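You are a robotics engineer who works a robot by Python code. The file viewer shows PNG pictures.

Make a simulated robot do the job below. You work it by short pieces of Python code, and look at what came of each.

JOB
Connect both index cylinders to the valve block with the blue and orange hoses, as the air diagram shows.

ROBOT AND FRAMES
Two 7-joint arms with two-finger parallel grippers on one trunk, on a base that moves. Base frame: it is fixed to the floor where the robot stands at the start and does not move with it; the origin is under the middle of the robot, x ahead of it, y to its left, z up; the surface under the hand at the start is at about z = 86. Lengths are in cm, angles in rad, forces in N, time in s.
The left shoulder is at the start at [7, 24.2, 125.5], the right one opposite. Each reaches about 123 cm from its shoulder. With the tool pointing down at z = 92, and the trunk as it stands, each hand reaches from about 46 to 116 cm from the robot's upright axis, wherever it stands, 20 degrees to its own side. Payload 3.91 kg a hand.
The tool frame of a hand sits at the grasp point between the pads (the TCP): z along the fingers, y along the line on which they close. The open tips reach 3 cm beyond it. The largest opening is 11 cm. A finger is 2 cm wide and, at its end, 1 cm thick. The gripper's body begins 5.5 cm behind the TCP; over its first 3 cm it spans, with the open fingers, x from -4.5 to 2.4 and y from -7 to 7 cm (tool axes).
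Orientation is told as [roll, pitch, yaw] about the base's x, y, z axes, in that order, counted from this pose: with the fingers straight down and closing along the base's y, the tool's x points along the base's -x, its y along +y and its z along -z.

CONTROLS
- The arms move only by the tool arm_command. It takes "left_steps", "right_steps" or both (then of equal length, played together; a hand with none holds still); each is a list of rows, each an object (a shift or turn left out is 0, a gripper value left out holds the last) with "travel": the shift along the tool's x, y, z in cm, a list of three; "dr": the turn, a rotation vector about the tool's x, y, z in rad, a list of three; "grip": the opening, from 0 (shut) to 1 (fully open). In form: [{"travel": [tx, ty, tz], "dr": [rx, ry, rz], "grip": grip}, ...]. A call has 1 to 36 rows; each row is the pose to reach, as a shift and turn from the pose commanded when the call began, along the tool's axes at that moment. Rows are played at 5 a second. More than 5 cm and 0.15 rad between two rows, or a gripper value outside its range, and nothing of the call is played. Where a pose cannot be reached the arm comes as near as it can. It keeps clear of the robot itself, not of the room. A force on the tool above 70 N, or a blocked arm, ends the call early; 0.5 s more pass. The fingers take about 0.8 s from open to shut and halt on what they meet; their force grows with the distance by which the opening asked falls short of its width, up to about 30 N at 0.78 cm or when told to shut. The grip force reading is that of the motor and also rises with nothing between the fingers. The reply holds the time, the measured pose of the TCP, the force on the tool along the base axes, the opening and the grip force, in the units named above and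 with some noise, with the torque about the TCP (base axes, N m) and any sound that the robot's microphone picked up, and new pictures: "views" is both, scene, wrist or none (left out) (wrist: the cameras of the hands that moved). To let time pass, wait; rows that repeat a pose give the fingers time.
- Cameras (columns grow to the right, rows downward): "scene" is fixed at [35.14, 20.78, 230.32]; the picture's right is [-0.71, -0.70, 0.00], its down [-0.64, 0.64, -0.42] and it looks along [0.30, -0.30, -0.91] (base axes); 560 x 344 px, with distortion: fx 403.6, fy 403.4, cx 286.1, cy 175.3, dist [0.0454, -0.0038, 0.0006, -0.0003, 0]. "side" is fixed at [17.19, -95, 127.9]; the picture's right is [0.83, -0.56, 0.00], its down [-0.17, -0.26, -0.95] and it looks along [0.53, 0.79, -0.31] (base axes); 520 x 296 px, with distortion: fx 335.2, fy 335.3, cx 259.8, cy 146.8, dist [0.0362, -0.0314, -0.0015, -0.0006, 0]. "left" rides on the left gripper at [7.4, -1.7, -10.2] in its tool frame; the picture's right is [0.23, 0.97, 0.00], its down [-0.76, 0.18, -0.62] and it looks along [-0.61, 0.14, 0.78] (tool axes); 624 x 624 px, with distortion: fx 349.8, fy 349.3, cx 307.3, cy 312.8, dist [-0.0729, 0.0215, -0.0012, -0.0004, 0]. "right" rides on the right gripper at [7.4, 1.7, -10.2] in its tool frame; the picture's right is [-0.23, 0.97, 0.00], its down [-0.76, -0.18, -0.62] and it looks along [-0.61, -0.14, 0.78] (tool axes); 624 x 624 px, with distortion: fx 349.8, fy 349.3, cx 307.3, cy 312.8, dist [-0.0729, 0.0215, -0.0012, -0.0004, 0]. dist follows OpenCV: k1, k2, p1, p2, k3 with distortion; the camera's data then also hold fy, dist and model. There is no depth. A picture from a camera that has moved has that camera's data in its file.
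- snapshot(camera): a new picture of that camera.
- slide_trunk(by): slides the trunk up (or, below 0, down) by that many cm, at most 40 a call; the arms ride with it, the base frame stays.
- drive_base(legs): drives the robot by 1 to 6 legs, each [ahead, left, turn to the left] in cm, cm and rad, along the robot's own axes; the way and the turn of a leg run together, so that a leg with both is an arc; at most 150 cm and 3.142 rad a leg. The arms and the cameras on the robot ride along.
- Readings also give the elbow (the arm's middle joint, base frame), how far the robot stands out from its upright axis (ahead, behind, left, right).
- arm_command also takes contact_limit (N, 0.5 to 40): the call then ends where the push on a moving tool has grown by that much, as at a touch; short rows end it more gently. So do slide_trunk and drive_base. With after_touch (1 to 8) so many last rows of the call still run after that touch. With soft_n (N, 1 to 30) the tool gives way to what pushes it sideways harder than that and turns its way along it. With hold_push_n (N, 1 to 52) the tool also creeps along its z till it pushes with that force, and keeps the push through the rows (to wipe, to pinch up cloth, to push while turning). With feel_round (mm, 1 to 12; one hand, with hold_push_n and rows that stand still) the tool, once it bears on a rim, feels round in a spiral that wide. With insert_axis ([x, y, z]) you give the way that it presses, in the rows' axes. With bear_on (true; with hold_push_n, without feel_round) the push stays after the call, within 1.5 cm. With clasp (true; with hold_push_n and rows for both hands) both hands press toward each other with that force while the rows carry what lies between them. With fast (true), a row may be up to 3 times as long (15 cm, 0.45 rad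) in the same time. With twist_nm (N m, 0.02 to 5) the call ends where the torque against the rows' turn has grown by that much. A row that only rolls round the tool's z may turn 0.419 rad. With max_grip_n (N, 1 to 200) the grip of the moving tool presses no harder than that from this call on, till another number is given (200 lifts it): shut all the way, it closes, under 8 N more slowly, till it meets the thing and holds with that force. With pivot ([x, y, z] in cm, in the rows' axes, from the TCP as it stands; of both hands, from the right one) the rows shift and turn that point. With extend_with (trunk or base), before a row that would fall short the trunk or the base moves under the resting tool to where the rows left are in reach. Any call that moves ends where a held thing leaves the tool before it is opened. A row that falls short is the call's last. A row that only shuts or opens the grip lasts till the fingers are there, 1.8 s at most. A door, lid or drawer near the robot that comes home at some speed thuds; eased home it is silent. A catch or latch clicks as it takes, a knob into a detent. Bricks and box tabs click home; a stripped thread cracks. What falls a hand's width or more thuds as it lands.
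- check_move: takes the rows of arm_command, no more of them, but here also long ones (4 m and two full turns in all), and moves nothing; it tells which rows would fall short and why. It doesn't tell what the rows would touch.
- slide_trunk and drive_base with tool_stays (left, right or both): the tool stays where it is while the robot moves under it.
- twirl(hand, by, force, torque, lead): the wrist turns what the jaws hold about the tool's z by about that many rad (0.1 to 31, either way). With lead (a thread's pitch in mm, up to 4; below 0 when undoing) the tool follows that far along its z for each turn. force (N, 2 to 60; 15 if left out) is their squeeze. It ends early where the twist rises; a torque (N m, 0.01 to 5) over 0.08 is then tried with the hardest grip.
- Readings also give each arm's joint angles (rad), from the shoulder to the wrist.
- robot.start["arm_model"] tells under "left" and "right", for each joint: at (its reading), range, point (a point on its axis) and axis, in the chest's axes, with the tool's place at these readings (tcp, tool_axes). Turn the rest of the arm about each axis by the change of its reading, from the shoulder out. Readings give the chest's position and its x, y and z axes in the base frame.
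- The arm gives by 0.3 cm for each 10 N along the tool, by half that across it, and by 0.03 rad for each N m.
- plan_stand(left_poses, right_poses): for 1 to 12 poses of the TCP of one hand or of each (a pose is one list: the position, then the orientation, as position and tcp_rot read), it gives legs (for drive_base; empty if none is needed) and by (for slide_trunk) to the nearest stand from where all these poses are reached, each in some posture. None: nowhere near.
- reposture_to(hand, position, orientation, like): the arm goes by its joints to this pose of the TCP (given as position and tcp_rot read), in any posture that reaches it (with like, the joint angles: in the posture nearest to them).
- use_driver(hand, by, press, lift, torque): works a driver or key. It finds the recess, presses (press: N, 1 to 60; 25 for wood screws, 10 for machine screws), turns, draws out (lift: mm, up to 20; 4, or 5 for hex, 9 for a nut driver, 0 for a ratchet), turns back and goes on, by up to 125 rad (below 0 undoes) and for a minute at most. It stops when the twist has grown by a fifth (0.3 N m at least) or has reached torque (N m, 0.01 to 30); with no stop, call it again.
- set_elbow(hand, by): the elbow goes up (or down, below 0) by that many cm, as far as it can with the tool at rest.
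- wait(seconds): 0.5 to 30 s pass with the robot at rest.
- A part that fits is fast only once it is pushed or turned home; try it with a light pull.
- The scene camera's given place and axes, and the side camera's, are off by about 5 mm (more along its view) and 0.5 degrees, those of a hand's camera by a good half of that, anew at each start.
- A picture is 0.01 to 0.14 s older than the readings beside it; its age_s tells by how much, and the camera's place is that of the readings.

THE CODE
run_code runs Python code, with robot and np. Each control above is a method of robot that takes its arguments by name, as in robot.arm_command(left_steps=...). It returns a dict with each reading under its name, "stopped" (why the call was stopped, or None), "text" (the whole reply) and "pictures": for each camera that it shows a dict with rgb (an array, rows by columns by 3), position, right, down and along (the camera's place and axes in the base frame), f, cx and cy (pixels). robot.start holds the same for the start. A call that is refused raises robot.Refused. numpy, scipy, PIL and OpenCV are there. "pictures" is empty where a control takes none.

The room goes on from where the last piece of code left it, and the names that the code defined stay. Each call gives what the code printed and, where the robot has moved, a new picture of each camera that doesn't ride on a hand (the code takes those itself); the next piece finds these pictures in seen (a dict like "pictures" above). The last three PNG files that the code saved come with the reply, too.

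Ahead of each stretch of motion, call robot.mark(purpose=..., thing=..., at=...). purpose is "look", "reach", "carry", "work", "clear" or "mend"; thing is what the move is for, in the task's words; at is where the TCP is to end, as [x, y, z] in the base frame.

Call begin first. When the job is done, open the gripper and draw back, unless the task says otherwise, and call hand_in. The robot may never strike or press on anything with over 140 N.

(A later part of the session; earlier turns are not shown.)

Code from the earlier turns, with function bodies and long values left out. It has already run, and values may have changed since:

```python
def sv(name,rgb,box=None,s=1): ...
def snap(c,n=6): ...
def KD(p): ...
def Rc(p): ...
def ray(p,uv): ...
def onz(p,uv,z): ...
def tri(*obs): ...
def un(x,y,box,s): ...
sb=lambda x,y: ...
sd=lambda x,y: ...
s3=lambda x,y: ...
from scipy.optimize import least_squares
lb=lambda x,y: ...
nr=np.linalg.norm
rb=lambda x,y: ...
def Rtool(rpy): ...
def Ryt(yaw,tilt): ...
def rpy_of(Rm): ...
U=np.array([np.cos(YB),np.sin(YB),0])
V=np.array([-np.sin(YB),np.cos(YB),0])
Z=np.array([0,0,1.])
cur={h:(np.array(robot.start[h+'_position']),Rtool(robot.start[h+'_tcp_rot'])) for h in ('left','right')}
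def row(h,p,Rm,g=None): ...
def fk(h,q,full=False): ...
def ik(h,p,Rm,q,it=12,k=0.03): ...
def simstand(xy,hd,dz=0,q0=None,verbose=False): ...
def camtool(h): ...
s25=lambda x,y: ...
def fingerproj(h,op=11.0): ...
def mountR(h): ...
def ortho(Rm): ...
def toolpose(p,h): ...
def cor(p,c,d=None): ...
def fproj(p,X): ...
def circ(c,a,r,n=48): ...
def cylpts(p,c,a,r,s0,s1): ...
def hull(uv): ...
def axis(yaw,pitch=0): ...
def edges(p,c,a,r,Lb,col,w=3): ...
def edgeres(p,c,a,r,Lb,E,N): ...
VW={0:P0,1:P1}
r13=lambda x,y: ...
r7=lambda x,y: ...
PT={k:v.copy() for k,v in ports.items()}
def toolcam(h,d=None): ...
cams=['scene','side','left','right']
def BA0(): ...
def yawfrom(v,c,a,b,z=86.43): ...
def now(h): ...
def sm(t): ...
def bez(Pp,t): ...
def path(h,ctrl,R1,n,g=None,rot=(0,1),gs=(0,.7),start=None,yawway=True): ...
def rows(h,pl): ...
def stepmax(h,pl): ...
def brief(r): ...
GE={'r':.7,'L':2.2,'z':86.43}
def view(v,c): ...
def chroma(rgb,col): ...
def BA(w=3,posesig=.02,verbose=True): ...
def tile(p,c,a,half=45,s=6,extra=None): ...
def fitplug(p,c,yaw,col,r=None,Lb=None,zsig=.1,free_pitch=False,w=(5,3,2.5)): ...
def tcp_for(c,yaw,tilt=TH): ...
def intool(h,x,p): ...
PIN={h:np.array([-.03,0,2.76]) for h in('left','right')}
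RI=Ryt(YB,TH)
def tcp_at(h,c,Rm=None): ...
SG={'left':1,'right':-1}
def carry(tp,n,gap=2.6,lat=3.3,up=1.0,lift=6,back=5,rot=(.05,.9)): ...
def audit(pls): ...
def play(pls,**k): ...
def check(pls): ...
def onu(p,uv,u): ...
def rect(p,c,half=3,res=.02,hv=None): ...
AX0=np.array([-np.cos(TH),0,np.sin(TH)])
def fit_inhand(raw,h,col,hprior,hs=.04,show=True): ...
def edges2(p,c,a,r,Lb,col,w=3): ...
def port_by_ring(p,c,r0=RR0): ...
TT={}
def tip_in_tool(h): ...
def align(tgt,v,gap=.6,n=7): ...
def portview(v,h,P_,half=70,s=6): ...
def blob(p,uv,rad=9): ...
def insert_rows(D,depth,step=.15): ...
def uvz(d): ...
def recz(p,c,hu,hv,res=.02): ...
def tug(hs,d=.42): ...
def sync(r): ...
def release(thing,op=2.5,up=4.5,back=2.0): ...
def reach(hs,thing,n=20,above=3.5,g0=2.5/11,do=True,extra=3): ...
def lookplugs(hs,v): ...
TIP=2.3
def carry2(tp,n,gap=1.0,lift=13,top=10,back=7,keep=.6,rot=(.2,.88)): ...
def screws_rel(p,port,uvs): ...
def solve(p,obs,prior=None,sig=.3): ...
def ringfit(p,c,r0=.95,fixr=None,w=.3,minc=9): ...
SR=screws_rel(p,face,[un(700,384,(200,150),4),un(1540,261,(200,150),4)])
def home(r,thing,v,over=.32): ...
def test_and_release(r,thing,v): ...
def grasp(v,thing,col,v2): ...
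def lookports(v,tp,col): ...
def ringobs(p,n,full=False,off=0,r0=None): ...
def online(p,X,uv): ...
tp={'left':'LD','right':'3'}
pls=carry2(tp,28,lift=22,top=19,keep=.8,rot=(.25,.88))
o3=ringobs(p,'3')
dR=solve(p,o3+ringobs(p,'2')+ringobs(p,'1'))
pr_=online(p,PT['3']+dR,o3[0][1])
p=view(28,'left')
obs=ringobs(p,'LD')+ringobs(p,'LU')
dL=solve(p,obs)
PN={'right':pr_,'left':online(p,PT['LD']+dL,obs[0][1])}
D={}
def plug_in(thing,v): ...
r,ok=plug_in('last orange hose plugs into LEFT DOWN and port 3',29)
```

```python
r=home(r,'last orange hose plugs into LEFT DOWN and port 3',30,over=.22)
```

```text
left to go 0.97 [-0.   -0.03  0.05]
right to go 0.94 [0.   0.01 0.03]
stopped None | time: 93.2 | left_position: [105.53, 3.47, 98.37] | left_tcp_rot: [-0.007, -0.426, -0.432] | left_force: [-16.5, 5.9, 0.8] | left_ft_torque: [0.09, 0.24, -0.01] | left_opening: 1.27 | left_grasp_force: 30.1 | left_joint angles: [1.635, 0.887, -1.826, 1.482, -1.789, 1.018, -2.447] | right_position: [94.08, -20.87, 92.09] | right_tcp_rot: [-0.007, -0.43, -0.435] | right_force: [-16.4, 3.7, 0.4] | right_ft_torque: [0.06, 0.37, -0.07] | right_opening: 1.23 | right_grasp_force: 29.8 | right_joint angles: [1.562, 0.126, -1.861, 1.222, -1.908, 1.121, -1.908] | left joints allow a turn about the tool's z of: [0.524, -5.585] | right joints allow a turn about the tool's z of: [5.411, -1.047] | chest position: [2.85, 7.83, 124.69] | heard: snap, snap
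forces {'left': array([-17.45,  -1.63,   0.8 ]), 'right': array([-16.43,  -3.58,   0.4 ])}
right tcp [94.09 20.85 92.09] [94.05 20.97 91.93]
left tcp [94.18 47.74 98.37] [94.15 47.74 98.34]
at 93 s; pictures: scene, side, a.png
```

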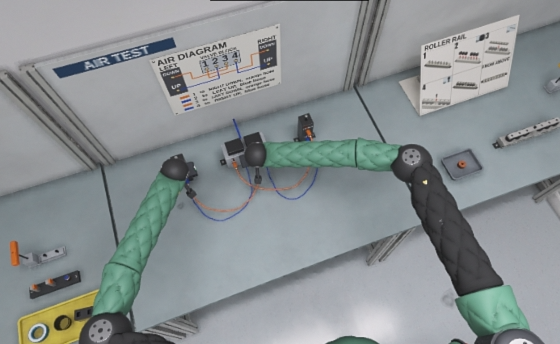

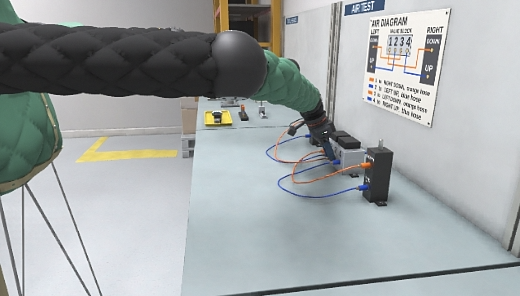

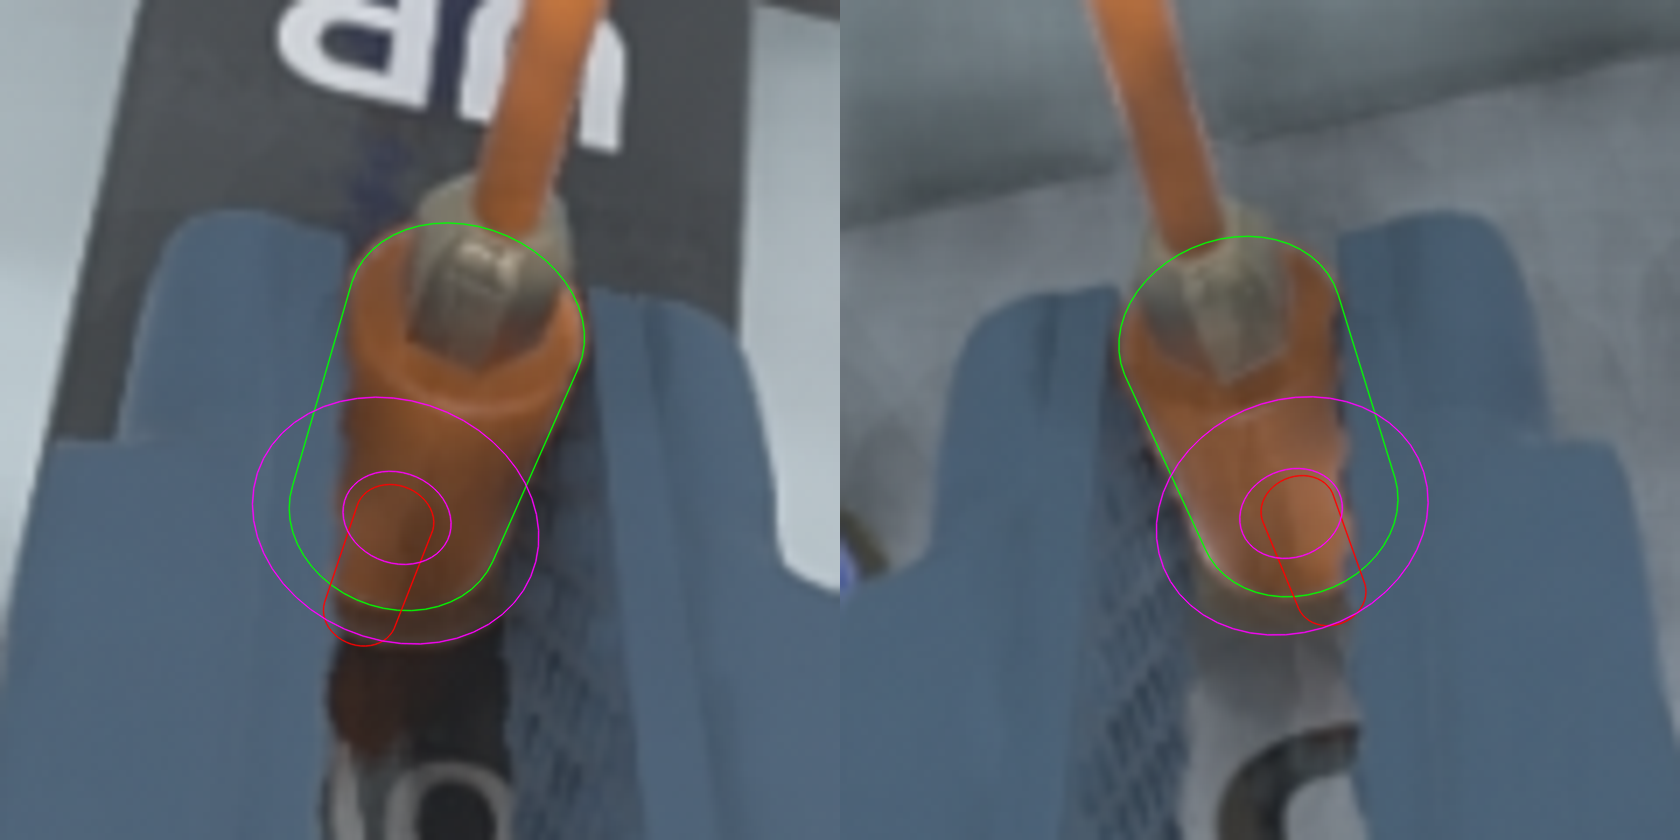

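```python
pls={}
for h in('left','right'):
    p0,Rm=now(h);pls[h]=[(p0-U*.88*s,Rm,None) for s in(.55,1,1,1)]
robot.mark(purpose='work',thing='last orange hose, light pull to test',at=[float(x) for x in pls['left'][-1][0]])
r2=play(pls);brief(r2)
F={h:uvz(r2[h+'_mean force']) for h in pls};print('pull',F,{h:uvz(np.array(r2[h+'_position'])-r[h+'_position']) for h in pls})
r=r2
if min(F[h][0] for h in F)>2.5:
    sync(r);pls={}
    for h in('left','right'):
        p0,Rm=cur[h];g=2.5/11
        p1=p0-16*U;p1[2]=113
        if h=='right': p1=p1-12*V
        tail=path(h,[p0+9*Z-3*U,p1],Rm,14,g=(g,1),gs=(.4,1))
        pls[h]=[(p0+.2*U,Rm,g),(p0+.2*U,Rm,g),(p0+.1*U,Rm,g)]+tail
    print([uvz(x[0]) for x in pls['right'][3:10]],[round(x[2]*11,1) for x in pls['right'][3:10]])
    assert check(pls)
    robot.mark(purpose='clear',thing='last orange hose in LEFT DOWN and port 3',at=[float(x) for x in pls['left'][-1][0]])
    r=play(pls);brief(r)
    VW[31]={c:snap(c,5) for c in cams}
    sv('a.png',np.hstack([VW[31]['left']['rgb'][:400],VW[31]['right']['rgb'][:400]]),s=1.6)
    sv('b.png',VW[31]['scene']['rgb'],(150,95,350,245),s=7)
    sv('c.png',VW[31]['side']['rgb'],(250,95,415,215),s=9)
```

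```text
stopped None | time: 94.1 | left_position: [105.33, 3.59, 98.31] | left_tcp_rot: [-0.005, -0.447, -0.431] | left_force: [6.9, -4.3, 2.7] | left_mean force: [3.94, -2.13, 3.4] | left_ft_torque: [-0.16, -0.23, -0.02] | left_opening: 1.27 | left_grasp_force: 29.7 | left_joint angles: [1.639, 0.904, -1.826, 1.511, -1.817, 1.007, -2.423] | right_position: [93.99, -20.69, 91.91] | right_tcp_rot: [-0.001, -0.45, -0.435] | right_force: [7.3, -1.8, 3.4] | right_mean force: [6.35, -0.66, 3.73] | right_ft_torque: [-0.06, -0.24, 0.09] | right_opening: 1.23 | right_grasp_force: 30.1 | right_joint angles: [1.569, 0.14, -1.866, 1.257, -1.937, 1.11, -1.874] | left joints allow a turn about the tool's z of: [0.524, -5.585] | right joints allow a turn about the tool's z of: [5.411, -1.047] | chest position: [3.37, 7.59, 124.74]
pull {'left': array([ 4.47, -0.27,  3.4 ]), 'right': array([6.03, 2.09, 3.73])} {'left': array([-0.23,  0.02, -0.06]), 'right': array([-0.16,  0.13, -0.18])}
[array([93.72, 20.95, 92.58]), array([93.33, 20.87, 93.56]), array([92.77, 20.68, 94.8 ]), array([92.01, 20.32, 96.28]), array([91.04, 19.76, 97.94]), array([89.85, 18.98, 99.76]), array([ 88.45,  17.97, 101.68])] [np.float64(2.5), np.float64(2.5), np.float64(2.5), np.float64(2.5), np.float64(2.5), np.float64(2.9), np.float64(3.9)]
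every row is in reach
stopped None | time: 98.0 | left_position: [90.79, 10.38, 113.09] | left_tcp_rot: [0.0, -0.439, -0.431] | left_force: [-0.2, 0.2, 0.0] | left_ft_torque: [0.0, 0.0, 0.0] | left_opening: 10.96 | left_grasp_force: 0.0 | left_joint angles: [1.841, 1.147, -1.785, 1.93, -1.784, 1.251, -2.307] | right_position: [74.23, -24.61, 113.09] | right_tcp_rot: [-0.003, -0.441, -0.434] | right_force: [0.2, -0.4, -0.2] | right_ft_torque: [0.0, 0.0, -0.03] | right_opening: 11.0 | right_grasp_force: 0.0 | right_joint angles: [1.836, 0.482, -1.777, 1.857, -1.819, 1.34, -1.724] | left joints allow a turn about the tool's z of: [0.698, -5.236] | right joints allow a turn about the tool's z of: [5.061, -1.222] | chest position: [2.83, 7.67, 124.84]
at 98 s; pictures: scene, side, a.png, b.png, c.png
```

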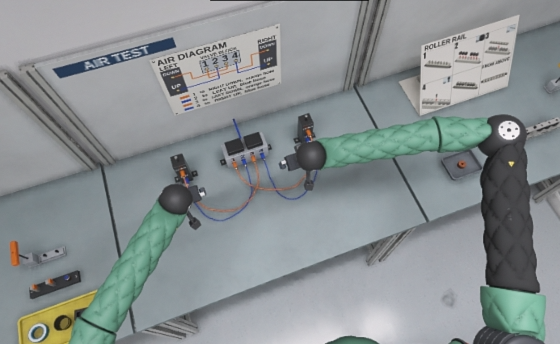

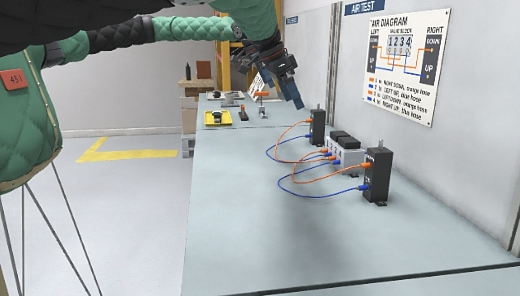

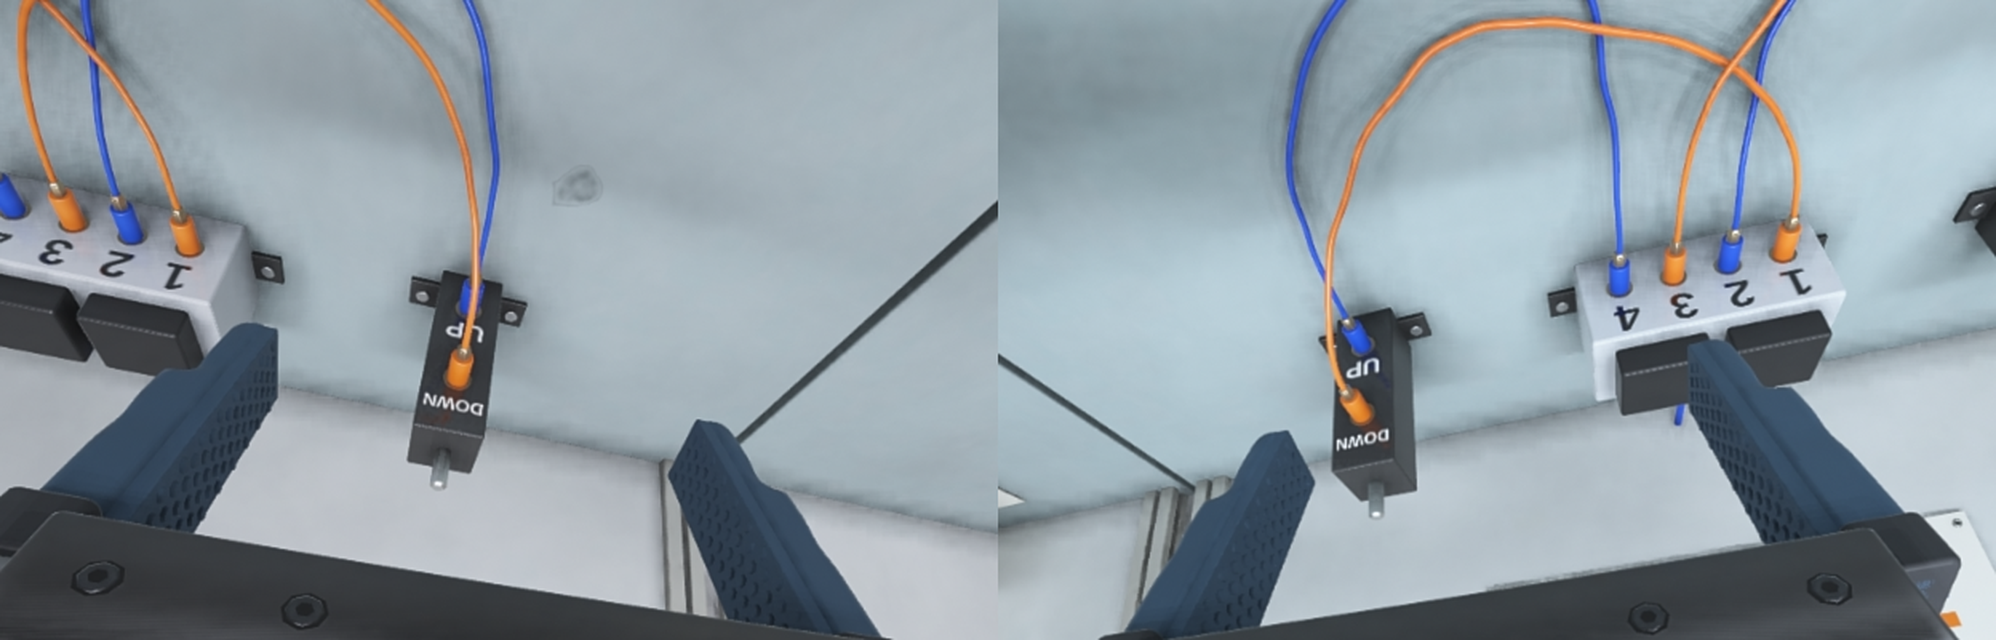

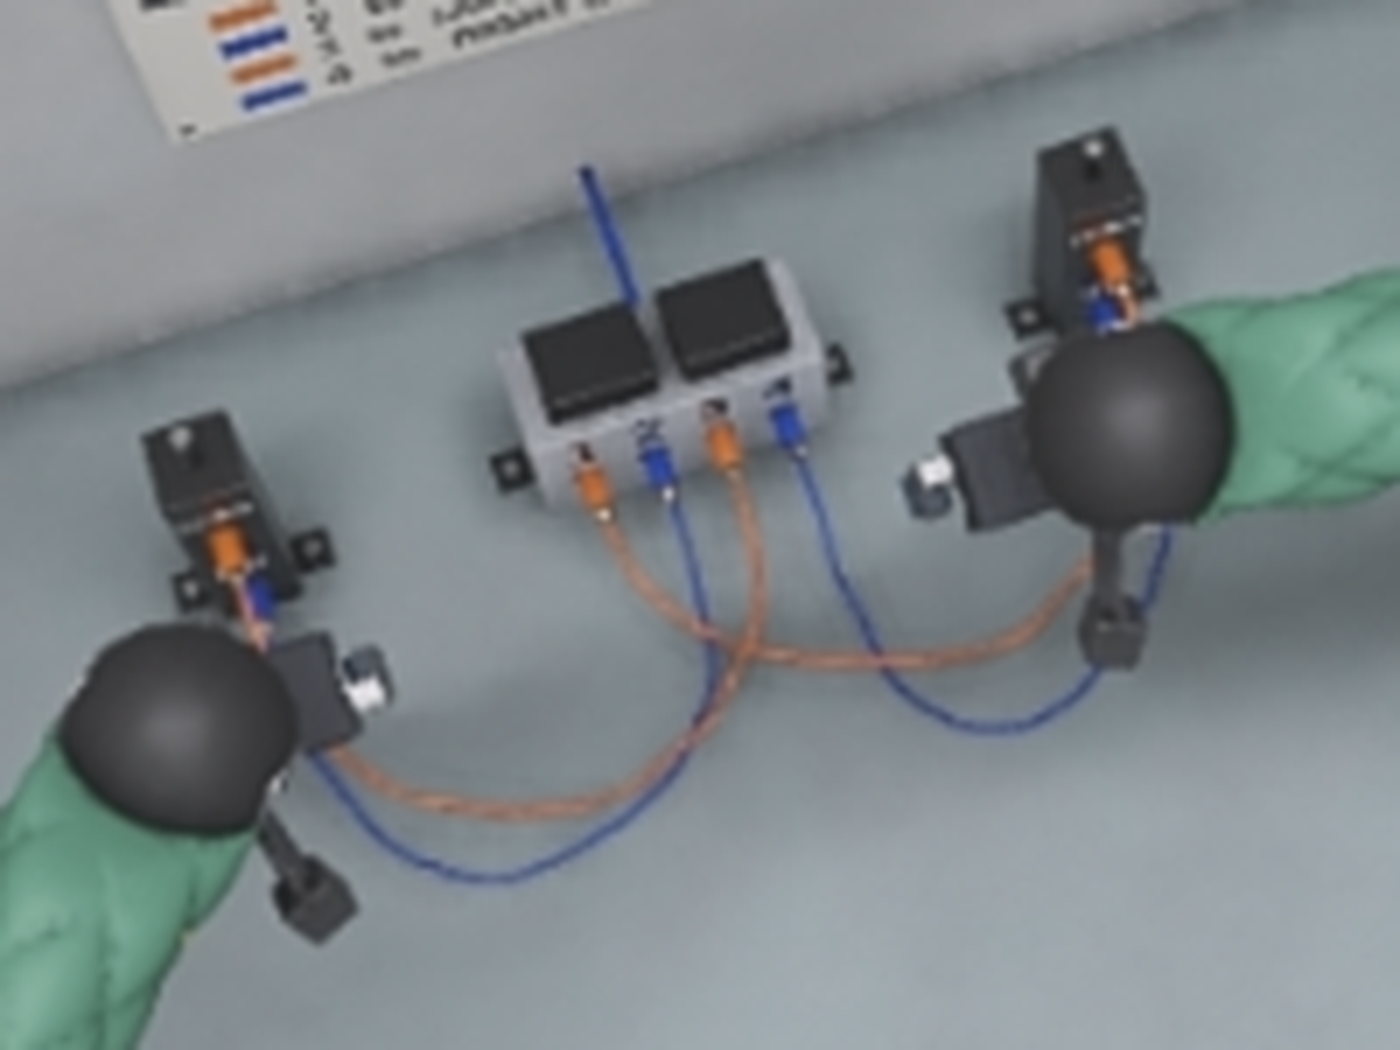

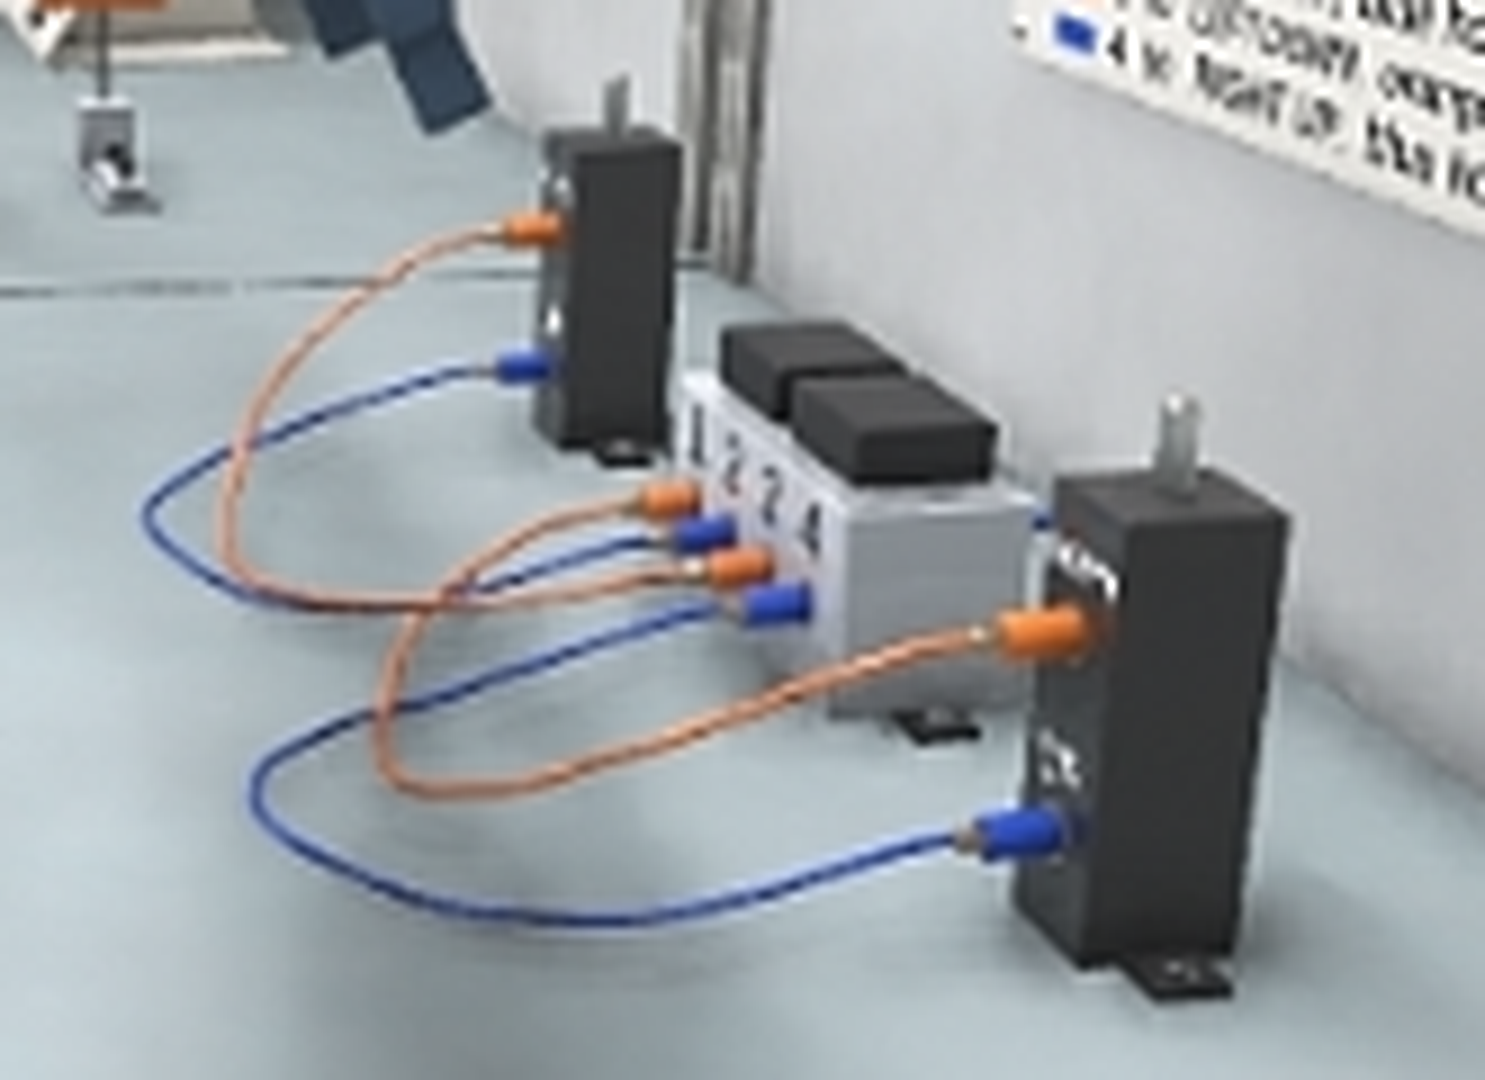

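```python
T_=[]
for h,ns in(('right',['1','2','3','4','RD','RU']),('left',['1','2','3','LD'])):
    p=view(31,h);out=[]
    for n in ns:
        col='O' if n in('1','3','RD','LD') else 'B';c=PT[n]-1.07*U;x=np.zeros(2)
        for ww in(4,3,2.5):
            E,N=edges(p,c+x[0]*U+x[1]*V,U,GE['r'],GE['L'],col,ww)
            x=least_squares(lambda x:edgeres(p,c+x[0]*U+x[1]*V,U,GE['r'],GE['L'],E,N)/.5,x,loss='soft_l1').x
        print(h,n,'plug vs seated place (in, sideways) cm',x,len(E))
        T_.append(tile(p,c,None,half=24,s=8))
sv('a.png',np.vstack([np.hstack(T_[:5]),np.hstack(T_[5:])]))
```

```text
right 1 plug vs seated place (in, sideways) cm [ 0.1 -0. ] 48
right 2 plug vs seated place (in, sideways) cm [-0.   -0.01] 44
right 3 plug vs seated place (in, sideways) cm [ 0.12 -0.01] 44
right 4 plug vs seated place (in, sideways) cm [-0.04 -0.02] 42
right RD plug vs seated place (in, sideways) cm [0.16 0.05] 40
right RU plug vs seated place (in, sideways) cm [0.1  0.03] 39
left 1 plug vs seated place (in, sideways) cm [0.03 0.24] 50
left 2 plug vs seated place (in, sideways) cm [-0.03  0.26] 51
left 3 plug vs seated place (in, sideways) cm [0.03 0.29] 56
left LD plug vs seated place (in, sideways) cm [-0.04  0.11] 39
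at 98 s; pictures: a.png
```

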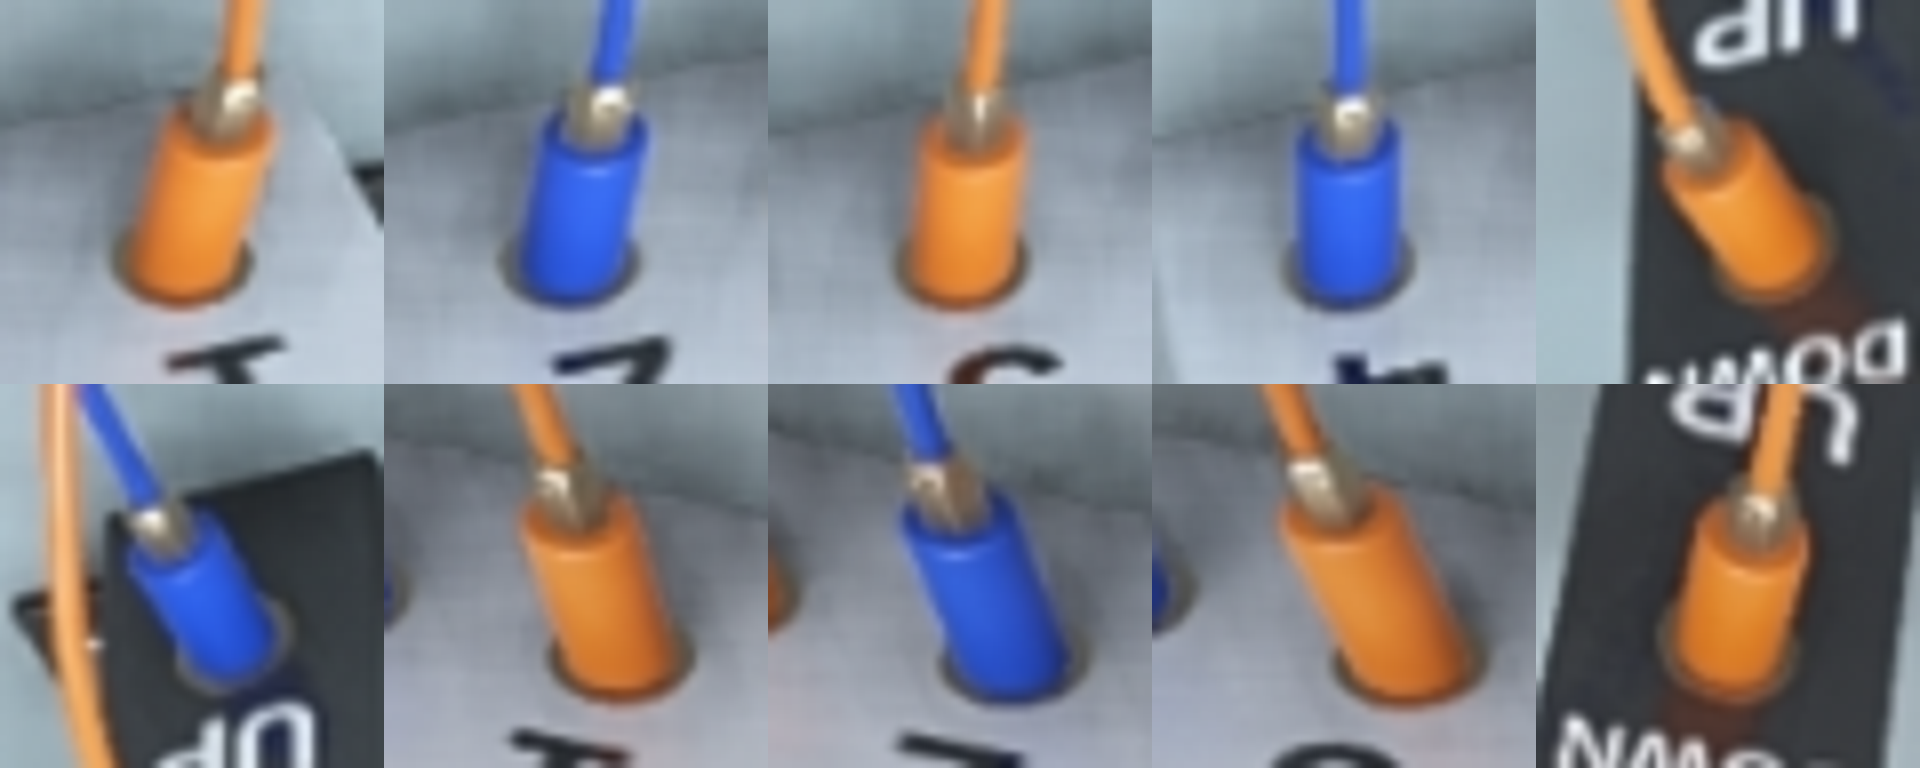

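Request:
hand_in()

```text
Handed in.
```

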